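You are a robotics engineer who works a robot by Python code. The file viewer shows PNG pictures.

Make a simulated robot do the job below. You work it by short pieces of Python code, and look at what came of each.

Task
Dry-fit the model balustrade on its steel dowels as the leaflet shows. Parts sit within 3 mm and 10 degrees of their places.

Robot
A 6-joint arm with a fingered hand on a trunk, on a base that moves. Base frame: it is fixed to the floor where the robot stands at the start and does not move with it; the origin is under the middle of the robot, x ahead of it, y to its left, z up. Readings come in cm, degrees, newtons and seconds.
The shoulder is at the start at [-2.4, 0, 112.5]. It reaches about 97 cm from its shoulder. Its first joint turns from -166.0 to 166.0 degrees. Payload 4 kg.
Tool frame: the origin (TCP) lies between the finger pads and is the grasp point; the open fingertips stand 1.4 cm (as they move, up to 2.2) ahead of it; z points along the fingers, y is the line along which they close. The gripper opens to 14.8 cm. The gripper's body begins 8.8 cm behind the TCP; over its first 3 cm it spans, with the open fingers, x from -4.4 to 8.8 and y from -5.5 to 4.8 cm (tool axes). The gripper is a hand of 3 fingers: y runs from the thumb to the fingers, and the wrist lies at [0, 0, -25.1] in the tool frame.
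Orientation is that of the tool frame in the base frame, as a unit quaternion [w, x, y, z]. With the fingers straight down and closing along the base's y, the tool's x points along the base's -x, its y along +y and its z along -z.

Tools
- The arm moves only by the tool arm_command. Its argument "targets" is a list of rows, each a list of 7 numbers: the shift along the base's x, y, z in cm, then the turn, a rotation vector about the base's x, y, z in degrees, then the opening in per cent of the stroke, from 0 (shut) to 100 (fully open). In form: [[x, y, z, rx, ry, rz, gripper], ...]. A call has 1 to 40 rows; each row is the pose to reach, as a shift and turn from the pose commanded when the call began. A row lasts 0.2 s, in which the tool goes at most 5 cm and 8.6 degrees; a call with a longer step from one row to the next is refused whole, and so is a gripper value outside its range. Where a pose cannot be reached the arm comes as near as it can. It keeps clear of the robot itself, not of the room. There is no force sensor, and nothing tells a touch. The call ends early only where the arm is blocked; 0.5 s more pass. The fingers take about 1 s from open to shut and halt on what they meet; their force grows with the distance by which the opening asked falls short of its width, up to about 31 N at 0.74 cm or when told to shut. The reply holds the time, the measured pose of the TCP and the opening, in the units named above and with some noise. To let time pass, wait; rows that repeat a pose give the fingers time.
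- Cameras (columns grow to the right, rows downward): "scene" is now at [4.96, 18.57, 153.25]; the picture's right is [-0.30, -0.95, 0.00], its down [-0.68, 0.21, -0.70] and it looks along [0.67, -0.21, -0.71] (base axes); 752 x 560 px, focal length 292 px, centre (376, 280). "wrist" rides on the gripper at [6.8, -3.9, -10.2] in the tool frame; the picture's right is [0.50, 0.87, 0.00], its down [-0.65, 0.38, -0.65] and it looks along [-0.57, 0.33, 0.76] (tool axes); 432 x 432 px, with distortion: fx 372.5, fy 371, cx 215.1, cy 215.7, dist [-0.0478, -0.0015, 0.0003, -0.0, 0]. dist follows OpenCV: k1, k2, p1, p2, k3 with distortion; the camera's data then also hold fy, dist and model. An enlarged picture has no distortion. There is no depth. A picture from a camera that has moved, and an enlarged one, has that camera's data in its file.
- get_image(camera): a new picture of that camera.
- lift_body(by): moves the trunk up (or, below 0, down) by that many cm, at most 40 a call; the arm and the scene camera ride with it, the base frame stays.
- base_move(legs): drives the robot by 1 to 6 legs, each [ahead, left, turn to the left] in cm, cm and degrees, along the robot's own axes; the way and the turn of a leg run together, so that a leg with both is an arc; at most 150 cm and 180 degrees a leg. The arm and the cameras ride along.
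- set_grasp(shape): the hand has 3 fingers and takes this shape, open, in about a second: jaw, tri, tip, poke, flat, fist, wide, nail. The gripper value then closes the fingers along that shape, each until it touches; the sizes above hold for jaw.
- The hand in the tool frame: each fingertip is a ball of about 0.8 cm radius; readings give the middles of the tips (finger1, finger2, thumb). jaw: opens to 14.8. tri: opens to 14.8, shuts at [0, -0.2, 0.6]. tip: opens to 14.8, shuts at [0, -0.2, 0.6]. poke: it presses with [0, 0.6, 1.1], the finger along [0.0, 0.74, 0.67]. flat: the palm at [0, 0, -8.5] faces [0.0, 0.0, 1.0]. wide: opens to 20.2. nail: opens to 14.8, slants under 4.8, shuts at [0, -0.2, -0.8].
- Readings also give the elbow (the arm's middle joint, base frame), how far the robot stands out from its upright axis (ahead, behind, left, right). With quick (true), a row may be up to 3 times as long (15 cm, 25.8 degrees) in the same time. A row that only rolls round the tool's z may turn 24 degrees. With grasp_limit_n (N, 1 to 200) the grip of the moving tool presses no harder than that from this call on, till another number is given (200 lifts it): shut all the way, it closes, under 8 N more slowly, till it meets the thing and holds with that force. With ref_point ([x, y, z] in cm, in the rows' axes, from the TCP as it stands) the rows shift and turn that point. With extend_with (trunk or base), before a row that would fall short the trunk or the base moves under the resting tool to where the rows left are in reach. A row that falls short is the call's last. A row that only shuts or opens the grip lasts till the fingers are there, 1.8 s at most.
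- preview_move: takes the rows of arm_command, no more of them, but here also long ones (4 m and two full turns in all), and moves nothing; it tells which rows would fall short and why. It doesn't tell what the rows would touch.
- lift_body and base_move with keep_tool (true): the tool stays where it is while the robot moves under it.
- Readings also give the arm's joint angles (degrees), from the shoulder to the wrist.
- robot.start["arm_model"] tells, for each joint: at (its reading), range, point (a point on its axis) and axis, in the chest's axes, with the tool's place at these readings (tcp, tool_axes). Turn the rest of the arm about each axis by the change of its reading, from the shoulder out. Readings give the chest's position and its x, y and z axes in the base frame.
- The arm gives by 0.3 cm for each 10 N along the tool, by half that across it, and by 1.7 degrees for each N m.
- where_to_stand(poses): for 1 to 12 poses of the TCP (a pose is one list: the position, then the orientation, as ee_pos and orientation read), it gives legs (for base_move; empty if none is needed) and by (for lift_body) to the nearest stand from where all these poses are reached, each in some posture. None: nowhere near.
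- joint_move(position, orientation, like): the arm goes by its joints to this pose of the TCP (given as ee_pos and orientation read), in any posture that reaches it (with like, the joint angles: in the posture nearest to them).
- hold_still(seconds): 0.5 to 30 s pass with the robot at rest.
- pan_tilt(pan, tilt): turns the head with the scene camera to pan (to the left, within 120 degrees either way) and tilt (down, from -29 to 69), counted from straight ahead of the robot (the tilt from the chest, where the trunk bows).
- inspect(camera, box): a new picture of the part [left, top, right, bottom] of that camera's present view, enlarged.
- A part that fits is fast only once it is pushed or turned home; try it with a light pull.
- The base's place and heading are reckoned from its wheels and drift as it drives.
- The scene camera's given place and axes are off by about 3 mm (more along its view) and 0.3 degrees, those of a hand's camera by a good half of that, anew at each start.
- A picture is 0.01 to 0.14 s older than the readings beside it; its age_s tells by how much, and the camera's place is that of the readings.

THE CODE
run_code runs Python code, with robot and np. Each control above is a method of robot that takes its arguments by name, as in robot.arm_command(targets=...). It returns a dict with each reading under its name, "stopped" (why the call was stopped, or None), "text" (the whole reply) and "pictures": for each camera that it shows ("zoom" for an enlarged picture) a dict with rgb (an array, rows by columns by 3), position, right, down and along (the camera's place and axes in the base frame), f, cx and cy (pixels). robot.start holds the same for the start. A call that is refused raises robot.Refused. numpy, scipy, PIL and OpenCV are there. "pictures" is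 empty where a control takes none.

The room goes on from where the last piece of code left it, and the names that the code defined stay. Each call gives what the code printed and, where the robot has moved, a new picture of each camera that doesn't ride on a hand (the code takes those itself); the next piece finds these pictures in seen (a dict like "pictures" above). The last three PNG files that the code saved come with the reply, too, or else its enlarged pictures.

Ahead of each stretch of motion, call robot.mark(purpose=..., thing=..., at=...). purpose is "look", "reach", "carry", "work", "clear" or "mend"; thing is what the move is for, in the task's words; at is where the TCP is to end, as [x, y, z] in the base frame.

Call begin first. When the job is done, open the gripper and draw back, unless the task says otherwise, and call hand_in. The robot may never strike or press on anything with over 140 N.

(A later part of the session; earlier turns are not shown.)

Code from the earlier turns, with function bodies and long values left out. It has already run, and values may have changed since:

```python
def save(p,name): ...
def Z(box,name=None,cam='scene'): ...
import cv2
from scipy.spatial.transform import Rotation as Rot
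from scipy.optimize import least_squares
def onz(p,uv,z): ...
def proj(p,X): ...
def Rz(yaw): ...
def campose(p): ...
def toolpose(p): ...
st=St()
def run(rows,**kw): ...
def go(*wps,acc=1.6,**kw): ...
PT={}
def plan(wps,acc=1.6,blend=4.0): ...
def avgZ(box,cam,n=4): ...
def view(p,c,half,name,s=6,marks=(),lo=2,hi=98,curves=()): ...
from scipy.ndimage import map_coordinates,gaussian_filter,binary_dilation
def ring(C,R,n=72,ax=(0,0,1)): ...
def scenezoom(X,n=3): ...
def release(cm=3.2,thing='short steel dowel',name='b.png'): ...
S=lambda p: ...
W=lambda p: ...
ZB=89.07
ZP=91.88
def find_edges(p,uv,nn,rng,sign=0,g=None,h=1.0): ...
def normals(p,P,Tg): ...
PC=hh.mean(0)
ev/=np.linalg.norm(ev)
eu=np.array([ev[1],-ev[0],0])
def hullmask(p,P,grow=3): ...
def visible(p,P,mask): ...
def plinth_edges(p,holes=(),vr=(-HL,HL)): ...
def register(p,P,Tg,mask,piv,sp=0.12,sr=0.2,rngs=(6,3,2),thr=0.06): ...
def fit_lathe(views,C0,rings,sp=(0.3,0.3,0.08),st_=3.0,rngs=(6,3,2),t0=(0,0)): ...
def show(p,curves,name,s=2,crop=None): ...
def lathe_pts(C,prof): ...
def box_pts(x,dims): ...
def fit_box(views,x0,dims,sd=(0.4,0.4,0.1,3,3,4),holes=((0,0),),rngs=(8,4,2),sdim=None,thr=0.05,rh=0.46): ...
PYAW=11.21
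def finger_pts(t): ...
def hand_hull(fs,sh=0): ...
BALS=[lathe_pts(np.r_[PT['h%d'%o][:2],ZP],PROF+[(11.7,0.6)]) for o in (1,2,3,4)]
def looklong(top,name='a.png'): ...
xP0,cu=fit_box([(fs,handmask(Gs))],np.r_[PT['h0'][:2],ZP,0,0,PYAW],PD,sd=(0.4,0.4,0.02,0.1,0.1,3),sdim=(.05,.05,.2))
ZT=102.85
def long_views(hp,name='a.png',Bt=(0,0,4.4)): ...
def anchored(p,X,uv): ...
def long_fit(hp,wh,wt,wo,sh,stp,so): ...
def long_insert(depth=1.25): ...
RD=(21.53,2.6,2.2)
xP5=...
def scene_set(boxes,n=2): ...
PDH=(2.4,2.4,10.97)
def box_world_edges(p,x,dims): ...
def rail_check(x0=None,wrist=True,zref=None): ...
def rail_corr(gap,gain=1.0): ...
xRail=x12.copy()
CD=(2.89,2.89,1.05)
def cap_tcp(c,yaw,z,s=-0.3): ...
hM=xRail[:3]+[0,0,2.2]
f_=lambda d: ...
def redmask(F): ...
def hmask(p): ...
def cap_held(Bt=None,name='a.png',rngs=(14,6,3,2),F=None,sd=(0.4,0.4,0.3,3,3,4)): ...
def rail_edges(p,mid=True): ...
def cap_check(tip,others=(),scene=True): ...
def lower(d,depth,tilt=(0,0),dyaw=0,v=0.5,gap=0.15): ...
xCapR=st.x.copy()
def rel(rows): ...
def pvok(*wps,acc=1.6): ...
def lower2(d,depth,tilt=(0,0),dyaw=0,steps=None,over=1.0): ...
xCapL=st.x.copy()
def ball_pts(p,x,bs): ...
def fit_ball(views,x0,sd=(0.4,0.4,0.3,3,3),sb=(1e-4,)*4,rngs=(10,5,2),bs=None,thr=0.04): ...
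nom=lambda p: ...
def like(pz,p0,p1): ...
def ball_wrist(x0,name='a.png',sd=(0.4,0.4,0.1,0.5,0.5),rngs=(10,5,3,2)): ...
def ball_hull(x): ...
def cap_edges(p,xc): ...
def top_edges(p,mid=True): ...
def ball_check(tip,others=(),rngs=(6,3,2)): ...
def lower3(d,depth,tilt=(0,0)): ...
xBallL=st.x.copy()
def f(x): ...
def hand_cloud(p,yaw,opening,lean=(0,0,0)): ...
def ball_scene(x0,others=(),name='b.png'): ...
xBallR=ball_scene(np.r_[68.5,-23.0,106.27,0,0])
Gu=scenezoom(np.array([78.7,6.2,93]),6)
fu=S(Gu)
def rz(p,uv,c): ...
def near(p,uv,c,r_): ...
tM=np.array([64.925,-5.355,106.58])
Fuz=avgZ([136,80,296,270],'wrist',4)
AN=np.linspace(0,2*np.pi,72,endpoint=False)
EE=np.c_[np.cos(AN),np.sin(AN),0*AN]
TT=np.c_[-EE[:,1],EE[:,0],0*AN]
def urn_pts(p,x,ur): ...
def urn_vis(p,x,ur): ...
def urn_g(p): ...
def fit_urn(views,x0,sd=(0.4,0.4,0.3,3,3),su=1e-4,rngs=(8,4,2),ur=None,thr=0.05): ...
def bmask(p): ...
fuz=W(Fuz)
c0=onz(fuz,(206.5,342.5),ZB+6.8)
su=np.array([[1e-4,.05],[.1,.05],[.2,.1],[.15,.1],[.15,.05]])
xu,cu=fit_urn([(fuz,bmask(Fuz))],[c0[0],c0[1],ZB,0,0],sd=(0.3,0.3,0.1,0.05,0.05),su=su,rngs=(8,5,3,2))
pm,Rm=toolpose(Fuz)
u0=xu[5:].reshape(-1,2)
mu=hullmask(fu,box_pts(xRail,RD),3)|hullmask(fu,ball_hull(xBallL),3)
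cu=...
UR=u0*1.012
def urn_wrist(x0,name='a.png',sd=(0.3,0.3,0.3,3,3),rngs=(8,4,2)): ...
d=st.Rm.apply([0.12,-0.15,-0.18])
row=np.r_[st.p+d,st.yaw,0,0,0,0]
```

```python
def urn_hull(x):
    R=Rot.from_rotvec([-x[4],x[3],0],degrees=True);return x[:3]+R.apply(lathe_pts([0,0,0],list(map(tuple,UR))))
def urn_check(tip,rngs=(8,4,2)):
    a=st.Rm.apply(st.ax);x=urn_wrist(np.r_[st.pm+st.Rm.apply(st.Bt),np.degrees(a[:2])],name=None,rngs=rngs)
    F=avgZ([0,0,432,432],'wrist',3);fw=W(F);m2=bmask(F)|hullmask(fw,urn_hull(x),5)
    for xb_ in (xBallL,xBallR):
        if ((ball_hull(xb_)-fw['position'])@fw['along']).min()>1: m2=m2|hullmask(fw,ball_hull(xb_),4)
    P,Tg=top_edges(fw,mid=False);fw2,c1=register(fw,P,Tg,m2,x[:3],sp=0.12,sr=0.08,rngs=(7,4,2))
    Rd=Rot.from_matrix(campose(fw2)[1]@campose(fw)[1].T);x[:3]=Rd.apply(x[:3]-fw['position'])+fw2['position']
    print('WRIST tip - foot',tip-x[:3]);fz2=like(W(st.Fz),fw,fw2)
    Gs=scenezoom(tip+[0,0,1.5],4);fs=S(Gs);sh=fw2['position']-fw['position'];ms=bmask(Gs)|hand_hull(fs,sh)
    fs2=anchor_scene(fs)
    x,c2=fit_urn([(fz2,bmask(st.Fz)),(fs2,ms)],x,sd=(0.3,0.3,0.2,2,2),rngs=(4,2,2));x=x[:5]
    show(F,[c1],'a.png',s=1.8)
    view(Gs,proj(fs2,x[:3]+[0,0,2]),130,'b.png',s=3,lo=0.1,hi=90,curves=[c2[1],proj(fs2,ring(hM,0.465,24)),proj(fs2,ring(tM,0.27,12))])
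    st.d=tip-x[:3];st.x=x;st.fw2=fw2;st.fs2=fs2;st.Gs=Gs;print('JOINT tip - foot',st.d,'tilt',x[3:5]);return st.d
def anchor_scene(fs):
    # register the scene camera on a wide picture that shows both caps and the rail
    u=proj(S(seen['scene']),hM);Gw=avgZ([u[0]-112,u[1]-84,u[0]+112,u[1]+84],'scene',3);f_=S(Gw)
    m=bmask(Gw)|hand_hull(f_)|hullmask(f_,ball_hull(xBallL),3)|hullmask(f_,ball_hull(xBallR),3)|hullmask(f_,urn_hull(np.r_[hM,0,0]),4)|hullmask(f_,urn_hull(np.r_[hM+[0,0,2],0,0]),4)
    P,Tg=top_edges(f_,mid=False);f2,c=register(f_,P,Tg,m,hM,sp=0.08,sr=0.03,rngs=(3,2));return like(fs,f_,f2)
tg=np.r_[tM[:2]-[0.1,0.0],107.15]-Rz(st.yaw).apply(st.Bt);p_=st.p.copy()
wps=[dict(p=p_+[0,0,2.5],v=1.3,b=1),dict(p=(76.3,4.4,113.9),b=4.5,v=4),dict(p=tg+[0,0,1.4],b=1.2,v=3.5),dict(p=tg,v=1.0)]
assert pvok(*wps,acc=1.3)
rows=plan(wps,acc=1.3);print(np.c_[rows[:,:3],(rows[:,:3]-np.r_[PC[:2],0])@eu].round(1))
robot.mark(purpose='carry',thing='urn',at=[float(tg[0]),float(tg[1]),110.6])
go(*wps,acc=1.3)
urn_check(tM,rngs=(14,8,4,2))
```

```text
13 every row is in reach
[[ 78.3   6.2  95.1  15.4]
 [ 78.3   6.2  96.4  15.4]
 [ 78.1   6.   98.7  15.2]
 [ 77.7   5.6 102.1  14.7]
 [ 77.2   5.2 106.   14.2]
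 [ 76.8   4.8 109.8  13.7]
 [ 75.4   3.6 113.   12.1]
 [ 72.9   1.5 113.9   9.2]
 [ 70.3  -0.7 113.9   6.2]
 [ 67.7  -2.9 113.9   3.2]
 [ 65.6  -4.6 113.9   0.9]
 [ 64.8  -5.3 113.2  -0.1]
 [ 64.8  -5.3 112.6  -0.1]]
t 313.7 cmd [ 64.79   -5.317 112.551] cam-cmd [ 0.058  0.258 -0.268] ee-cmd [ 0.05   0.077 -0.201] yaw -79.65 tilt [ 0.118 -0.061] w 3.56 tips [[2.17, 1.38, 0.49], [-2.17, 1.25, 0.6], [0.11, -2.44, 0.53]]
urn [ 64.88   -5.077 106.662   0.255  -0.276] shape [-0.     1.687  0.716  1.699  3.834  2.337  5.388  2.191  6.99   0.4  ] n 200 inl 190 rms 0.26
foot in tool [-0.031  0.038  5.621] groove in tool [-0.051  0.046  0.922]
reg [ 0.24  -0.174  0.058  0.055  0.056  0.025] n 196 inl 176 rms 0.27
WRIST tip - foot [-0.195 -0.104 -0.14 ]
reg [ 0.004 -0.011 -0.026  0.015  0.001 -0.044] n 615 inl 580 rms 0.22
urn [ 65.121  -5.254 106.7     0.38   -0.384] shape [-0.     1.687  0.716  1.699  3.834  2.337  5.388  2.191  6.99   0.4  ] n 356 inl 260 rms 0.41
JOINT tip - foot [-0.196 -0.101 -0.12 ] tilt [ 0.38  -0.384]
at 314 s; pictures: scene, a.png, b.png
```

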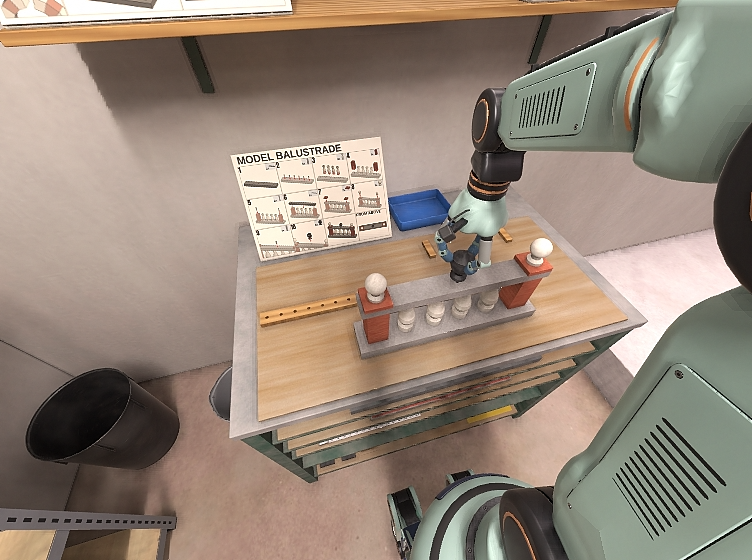

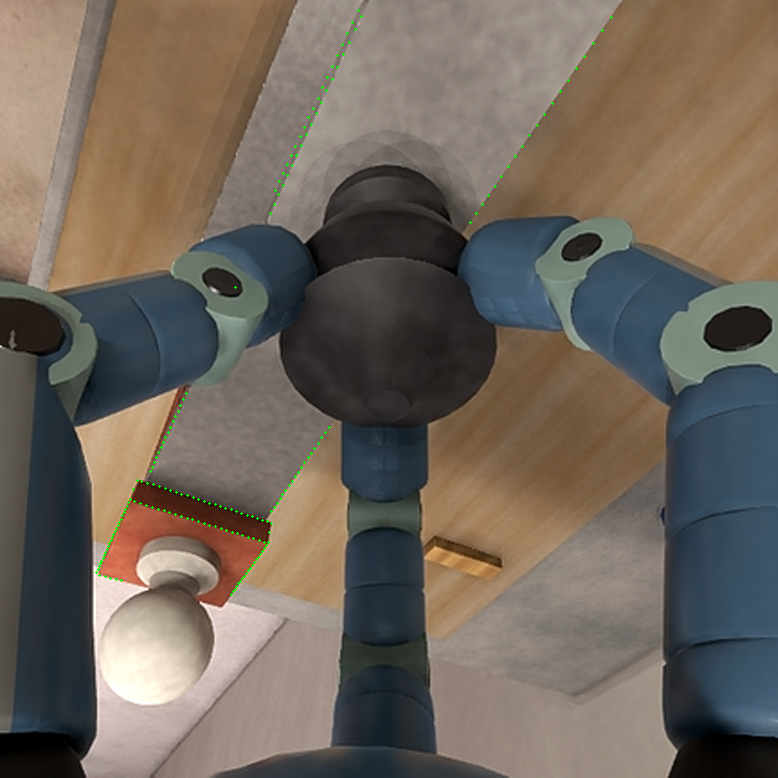

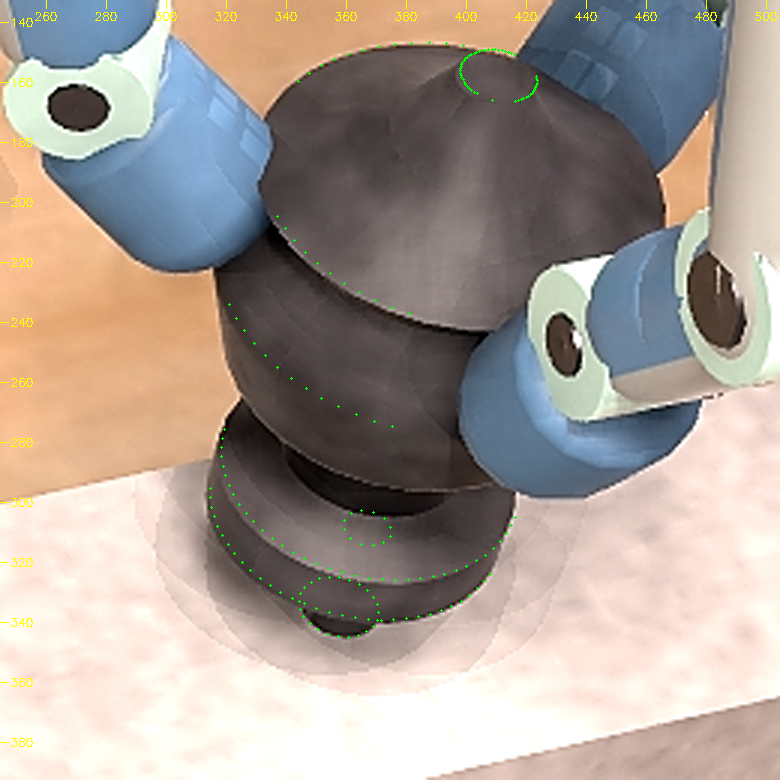

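```python
B0=st.Bt.copy();d=st.d.copy();p_=st.p+[d[0],d[1],0]
run(np.array([np.r_[p_+[0,0,z],st.yaw,st.g,0,0,0] for z in (0.08,0.0,-0.35,-0.75)]))
urn_check(tM);print('slip',st.Bt-B0)
```

```text
t 314.8 cmd [ 64.595  -5.418 111.801] cam-cmd [ 0.065  0.004 -0.07 ] ee-cmd [ 0.145 -0.022 -0.091] yaw -79.67 tilt [ 0.158 -0.045] w 3.56 tips [[2.17, 1.38, 0.49], [-2.17, 1.25, 0.6], [0.11, -2.44, 0.53]]
urn [ 64.687  -5.432 106.111   0.299  -0.258] shape [-0.     1.687  0.716  1.699  3.834  2.337  5.388  2.191  6.99   0.4  ] n 199 inl 185 rms 0.24
foot in tool [-0.03   0.039  5.62 ] groove in tool [-0.049  0.047  0.92 ]
reg [ 0.191 -0.039 -0.028  0.08   0.254  0.044] n 196 inl 180 rms 0.30
WRIST tip - foot [0.046 0.115 0.497]
reg [-0.019 -0.014 -0.013  0.028  0.003 -0.036] n 612 inl 576 rms 0.24
urn [ 64.88   -5.473 106.06    0.631  -0.417] shape [-0.     1.687  0.716  1.699  3.834  2.337  5.388  2.191  6.99   0.4  ] n 334 inl 234 rms 0.39
JOINT tip - foot [0.045 0.118 0.52 ] tilt [ 0.631 -0.417]
slip [ 0.001  0.001 -0.001]
at 315 s; pictures: scene, a.png, b.png
```

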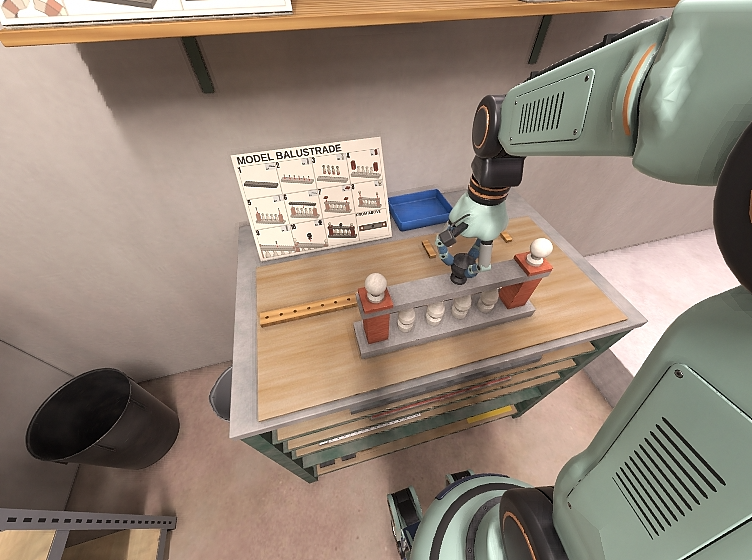

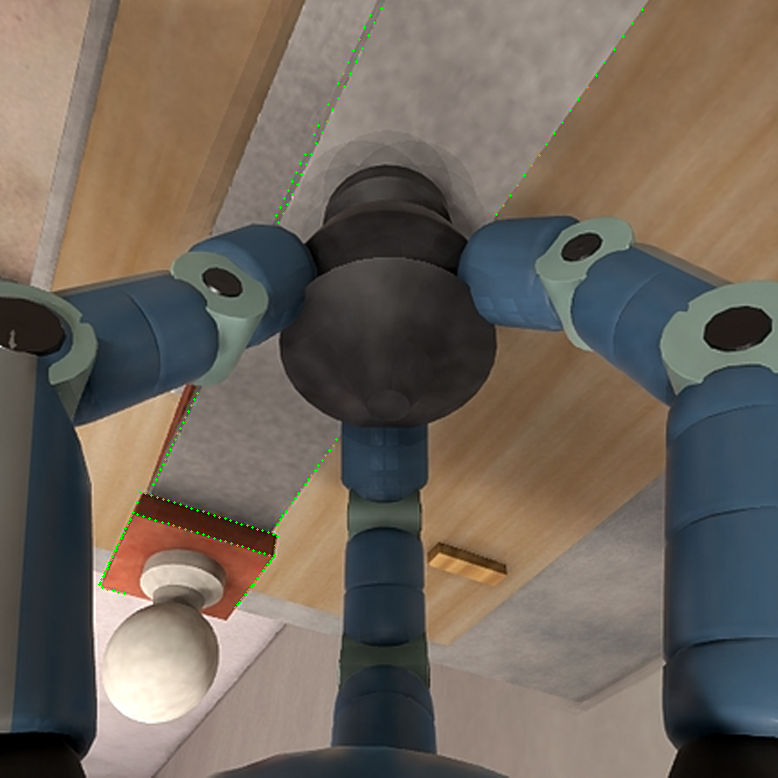

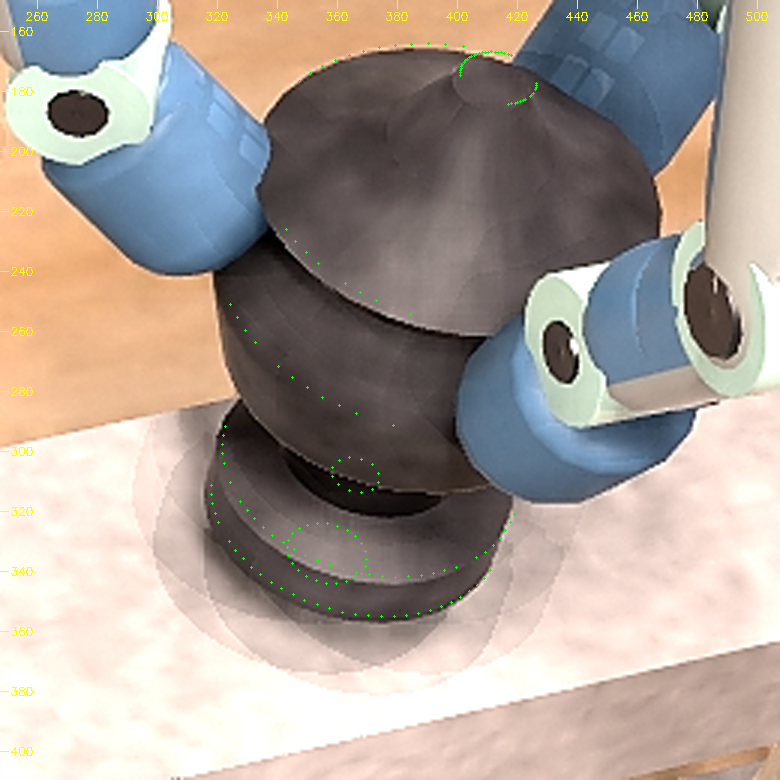

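```python
go(dict(p=st.p+[0.04,0.09,-0.9],v=0.5))
release(6.8,'urn')
urn_check(hM);xUrn=st.x.copy()
```

```text
t 315.7 cmd [ 64.635  -5.328 110.901] cam-cmd [0.055 0.02  0.039] ee-cmd [ 0.135 -0.022  0.079] yaw -79.67 tilt [0.157 0.04 ] w 3.56 tips [[2.17, 1.38, 0.49], [-2.32, 1.23, 0.59], [0.11, -2.44, 0.53]]
t 316.8 cmd [ 64.635  -5.328 110.901] cam-cmd [0.056 0.02  0.034] ee-cmd [ 0.145 -0.022  0.079] yaw -79.67 tilt [0.097 0.039] w 6.8 tips [[3.65, 2.06, 0.58], [-3.67, 2.07, 0.67], [0.0, -4.14, 0.64]]
urn [ 64.709  -5.369 105.196  -0.049  -0.034] shape [-0.     1.687  0.716  1.699  3.834  2.337  5.388  2.191  6.99   0.4  ] n 234 inl 227 rms 0.24
foot in tool [-0.061  0.018  5.74 ] groove in tool [-0.065  0.005  1.04 ]
reg [ 0.177 -0.092 -0.029  0.115  0.401  0.034] n 247 inl 220 rms 0.29
WRIST tip - foot [ 0.059  0.134 -0.037]
reg [-0.018 -0.002 -0.011  0.029  0.001 -0.031] n 606 inl 569 rms 0.23
urn [ 64.889  -5.465 105.138   0.415  -0.238] shape [-0.     1.687  0.716  1.699  3.834  2.337  5.388  2.191  6.99   0.4  ] n 452 inl 306 rms 0.41
JOINT tip - foot [ 0.055  0.137 -0.008] tilt [ 0.415 -0.238]
at 317 s; pictures: scene, a.png, b.png
```

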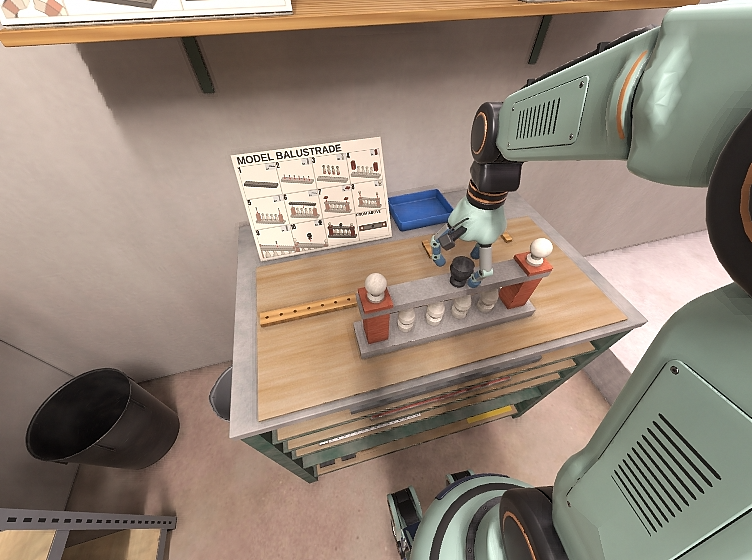

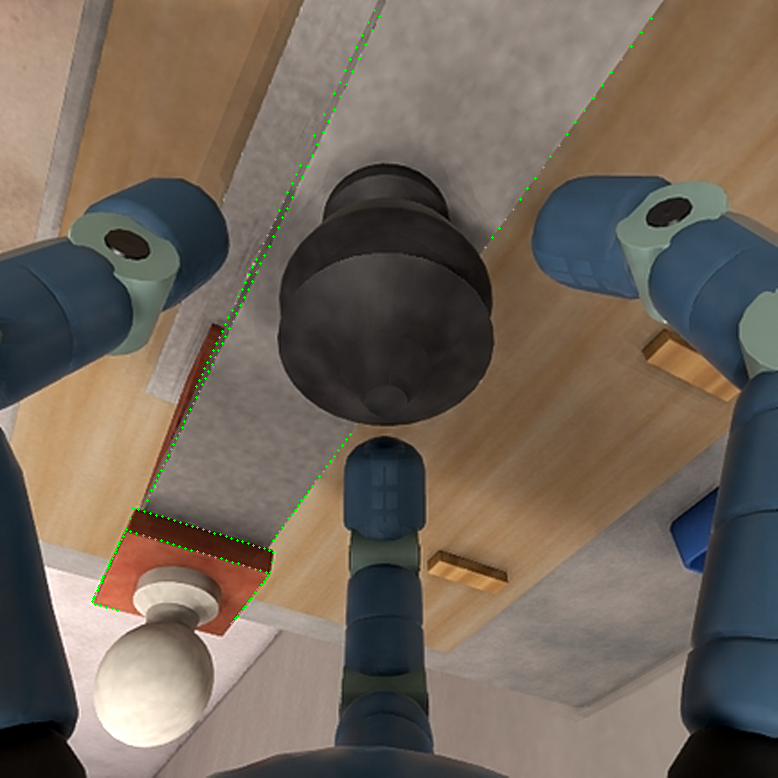

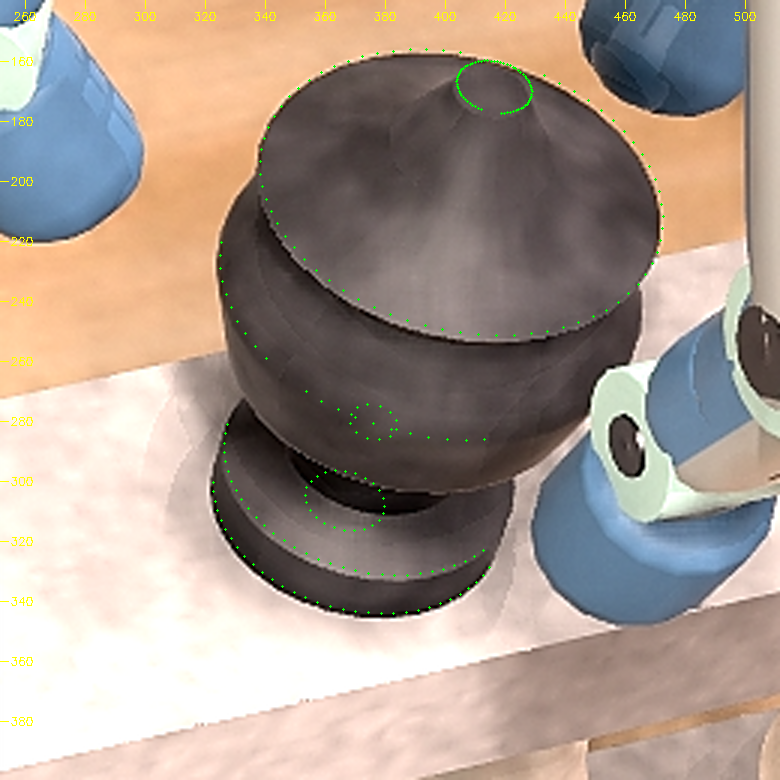

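```python
tg=np.array([54,-27,121.])
wps=[dict(p=st.p+[0,0,7],v=2.5,b=2.5),dict(p=tg,g=100)]
assert pvok(*wps)
robot.mark(purpose='clear',thing='model balustrade',at=[float(v) for v in tg])
go(*wps)
Gall=avgZ([340,210,570,381],'scene',3);save(Gall,'a.png')
Gl=avgZ([345,255,460,362],'scene',3);save(Gl,'b.png')
Gr=avgZ([440,228,565,335],'scene',3);save(Gr,'c.png')
```

```text
11 every row is in reach
t 319.5 cmd [ 54. -27. 121.] cam-cmd [ 0.192  0.027 -0.045] ee-cmd [ 0.18 -0.08 -0.09] yaw -79.58 tilt [ 0.081 -0.172] w 14.51 tips [[7.05, 4.09, 0.5], [-7.17, 4.08, 0.64], [0.01, -8.21, 0.56]]
at 319 s; pictures: scene, a.png, b.png, c.png
```

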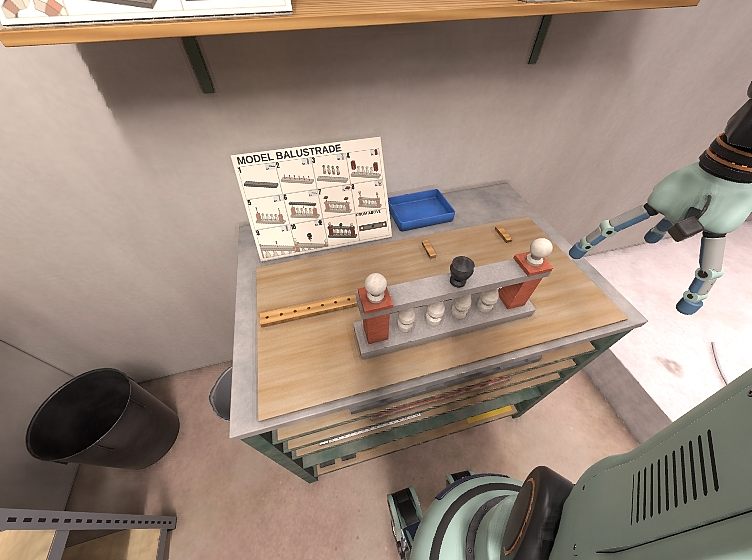

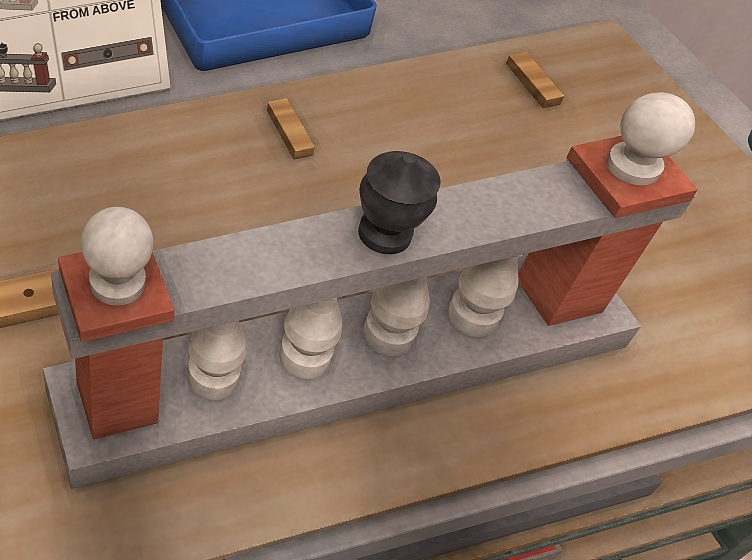

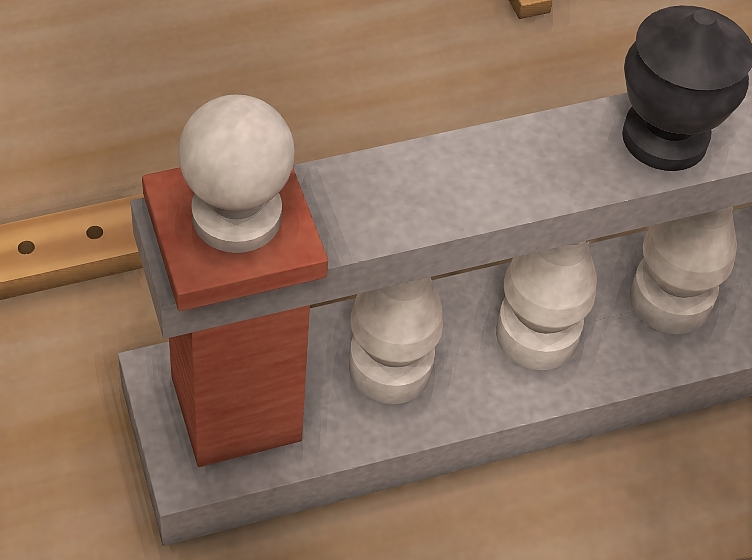

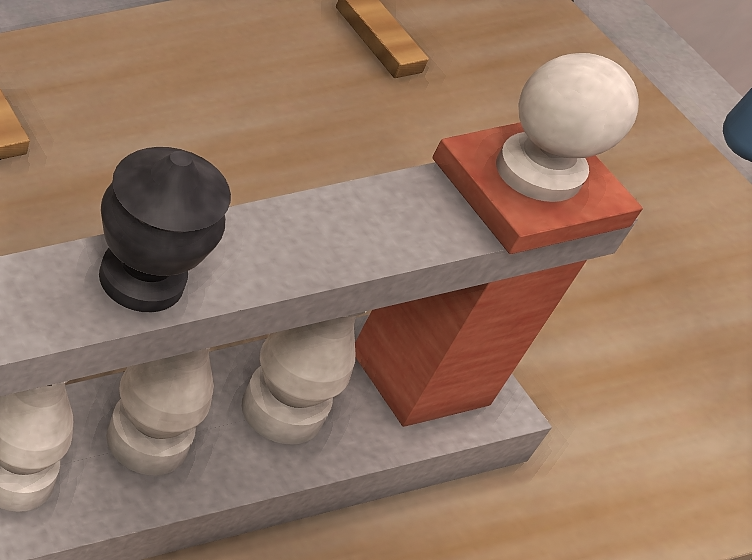

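```python
f_=lambda d:np.array([d@eu,d@ev,d[2]]).round(2)
PIER=[np.r_[xp[:2],ZP,xp[3:]] for xp in (xP0,xP5)]
hulls={'pL':box_pts(xP0,PDH),'pR':box_pts(xP5,PDH),'rail':box_pts(xRail,RD),'cL':box_pts(xCapL,CD),'cR':box_pts(xCapR,CD),'bL':ball_hull(xBallL),'bR':ball_hull(xBallR),'urn':urn_hull(xUrn)}
for i,o in enumerate(BALS): hulls['bal%d'%i]=o
def msk(p,keys,g=3):
    m=np.zeros(p['rgb'].shape[:2],bool)
    for k in keys: m|=hullmask(p,hulls[k],g)
    return m
V_=[]
fa=S(Gall);P,Tg=plinth_edges(fa);fa2,c=register(fa,P,Tg,msk(fa,hulls.keys(),4),np.r_[PC[:2],92],sp=0.08,sr=0.03,rngs=(3,2))
fl=like(S(Gl),fa,fa2);fr_=like(S(Gr),fa,fa2)
top=['cL','cR','bL','bR','urn']
x,_=fit_box([(fl,msk(fl,top)),(fr_,msk(fr_,top))],xRail,RD,sd=(0.3,0.3,0.1,1,1,1),holes=(),rngs=(3,2));print('  rail',f_(x[:3]-np.r_[PC[:2],ZT]),'yaw',round(x[5]-90-PYAW,2))
for nm_,p,xp,h,xc,xb_ in (('left',fl,xP0,PT['h0'],xCapL,xBallL),('right',fr_,xP5,PT['h5'],xCapR,xBallR)):
    x,_=fit_box([(p,msk(p,top+['rail']+['bal%d'%i for i in range(4)]))],xp,PDH,sd=(0.3,0.3,0.02,1,1,3),holes=(),rngs=(4,2));print('  pier',nm_,f_(x[:3]-np.r_[h[:2],ZP]),'yaw',round((x[5]-PYAW+45)%90-45,2))
    x,_=fit_box([(p,msk(p,['bL','bR']))],xc,CD,sd=(0.3,0.3,0.02,1,1,3),holes=(),rngs=(4,2));print('  cap',nm_,f_(x[:3]-np.r_[h[:2],ZT+2.2]),'yaw',round((x[5]-PYAW+45)%90-45,2))
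    x,_=fit_ball([(p,nom(p))],np.r_[xb_[:2],106.25,0,0],sd=(0.3,0.3,0.02,2,2),rngs=(3,2));print('  ball',nm_,f_(x[:3]-np.r_[h[:2],ZT+3.25]))
x,_=fit_urn([(fr_,nom(fr_))],np.r_[xUrn[:2],105.13,0,0],sd=(0.3,0.3,0.02,2,2),rngs=(3,2));print('  urn',f_(x[:3]-np.r_[PC[:2],ZT+2.2]))
for i in range(1,5):
    p=fl if i<3 else fr_;h=PT['h%d'%i]
    x,_=fit_lathe([(p,msk(p,['rail']),[0,1])],np.r_[h[:2],ZP],[(0,1.89,0.1),(1.56,1.89,0.1)],sp=(0.3,0.3,0.02),rngs=(4,2));print('  baluster',i,f_(x[:3]-np.r_[h[:2],ZP]))
Z([228,130,400,268],'a.png');Z([250,285,375,345],'b.png')
```

```text
reg [ 0.011 -0.005 -0.017  0.009  0.002 -0.045] n 106 inl 106 rms 0.14
box [ 65.006  -5.348 102.859  -0.226   0.054 101.236] dims [21.53  2.6   2.2 ] n 436 inl 433 rms 0.15
  rail [ 0.15 -0.05  0.01] yaw 0.03
box [61.312 12.313 91.874  1.076 -0.098 11.587] dims [ 2.4   2.4  10.97] n 118 inl 114 rms 0.24
  pier left [-0.04 -0.04 -0.01] yaw 0.38
box [ 61.298  12.359 105.213  -0.123   0.022  11.398] dims [2.89 2.89 1.05] n 129 inl 112 rms 0.24
  cap left [-0.05  0.01  0.16] yaw 0.19
ball [ 61.324  12.214 106.253   0.914  -0.168] shape [3.78  2.09  1.695 0.69 ] n 148 inl 147 rms 0.22
  ball left [-0.05 -0.14  0.15]
box [ 68.428 -23.007  91.863   0.206  -0.126  11.064] dims [ 2.4   2.4  10.97] n 106 inl 106 rms 0.16
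  pier right [ 0.07 -0.01 -0.02] yaw -0.15
box [ 68.464 -23.05  105.21   -0.228   0.138  11.293] dims [2.89 2.89 1.05] n 129 inl 126 rms 0.34
  cap right [ 0.1  -0.05  0.16] yaw 0.08
ball [ 68.53  -23.014 106.263   0.865  -0.672] shape [3.78  2.09  1.695 0.69 ] n 152 inl 152 rms 0.26
  ball right [ 0.17 -0.03  0.16]
urn [ 64.837  -5.4   105.148   0.391  -0.2  ] shape [-0.     1.687  0.716  1.699  3.834  2.337  5.388  2.191  6.99   0.4  ] n 241 inl 213 rms 0.30
  urn [-0.02 -0.07  0.1 ]
lathe [62.939  5.043 91.881 -0.044  0.669] n 66 inl 64 rms 0.30
  baluster 1 [0.14 0.03 0.  ]
lathe [64.229 -1.967 91.88  -0.695 -1.12 ] n 68 inl 67 rms 0.28
  baluster 2 [ 0.05 -0.08  0.  ]
lathe [65.691 -8.702 91.881 -0.456 -0.446] n 66 inl 65 rms 0.28
  baluster 3 [0.18 0.03 0.  ]
lathe [ 66.913 -15.621  91.881   0.082  -0.504] n 68 inl 67 rms 0.33
  baluster 4 [0.03 0.02 0.  ]
at 319 s; pictures: a.png, b.png
```

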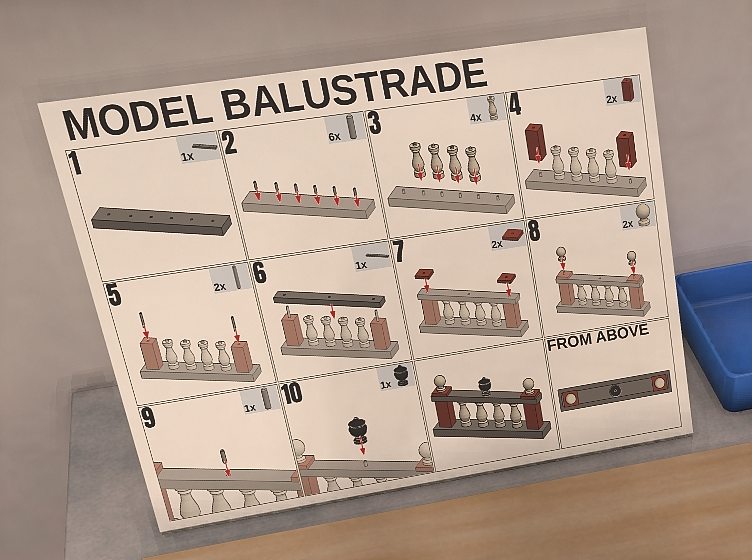

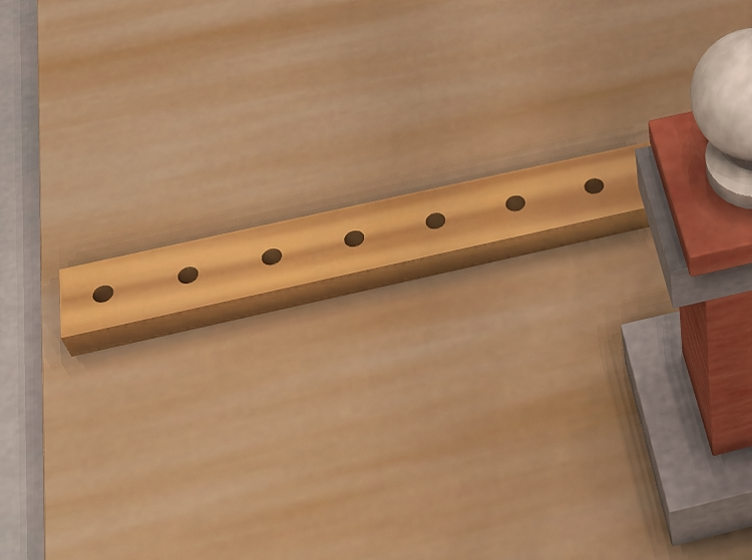

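Request:
hand_in()

```text
Handed in.
```

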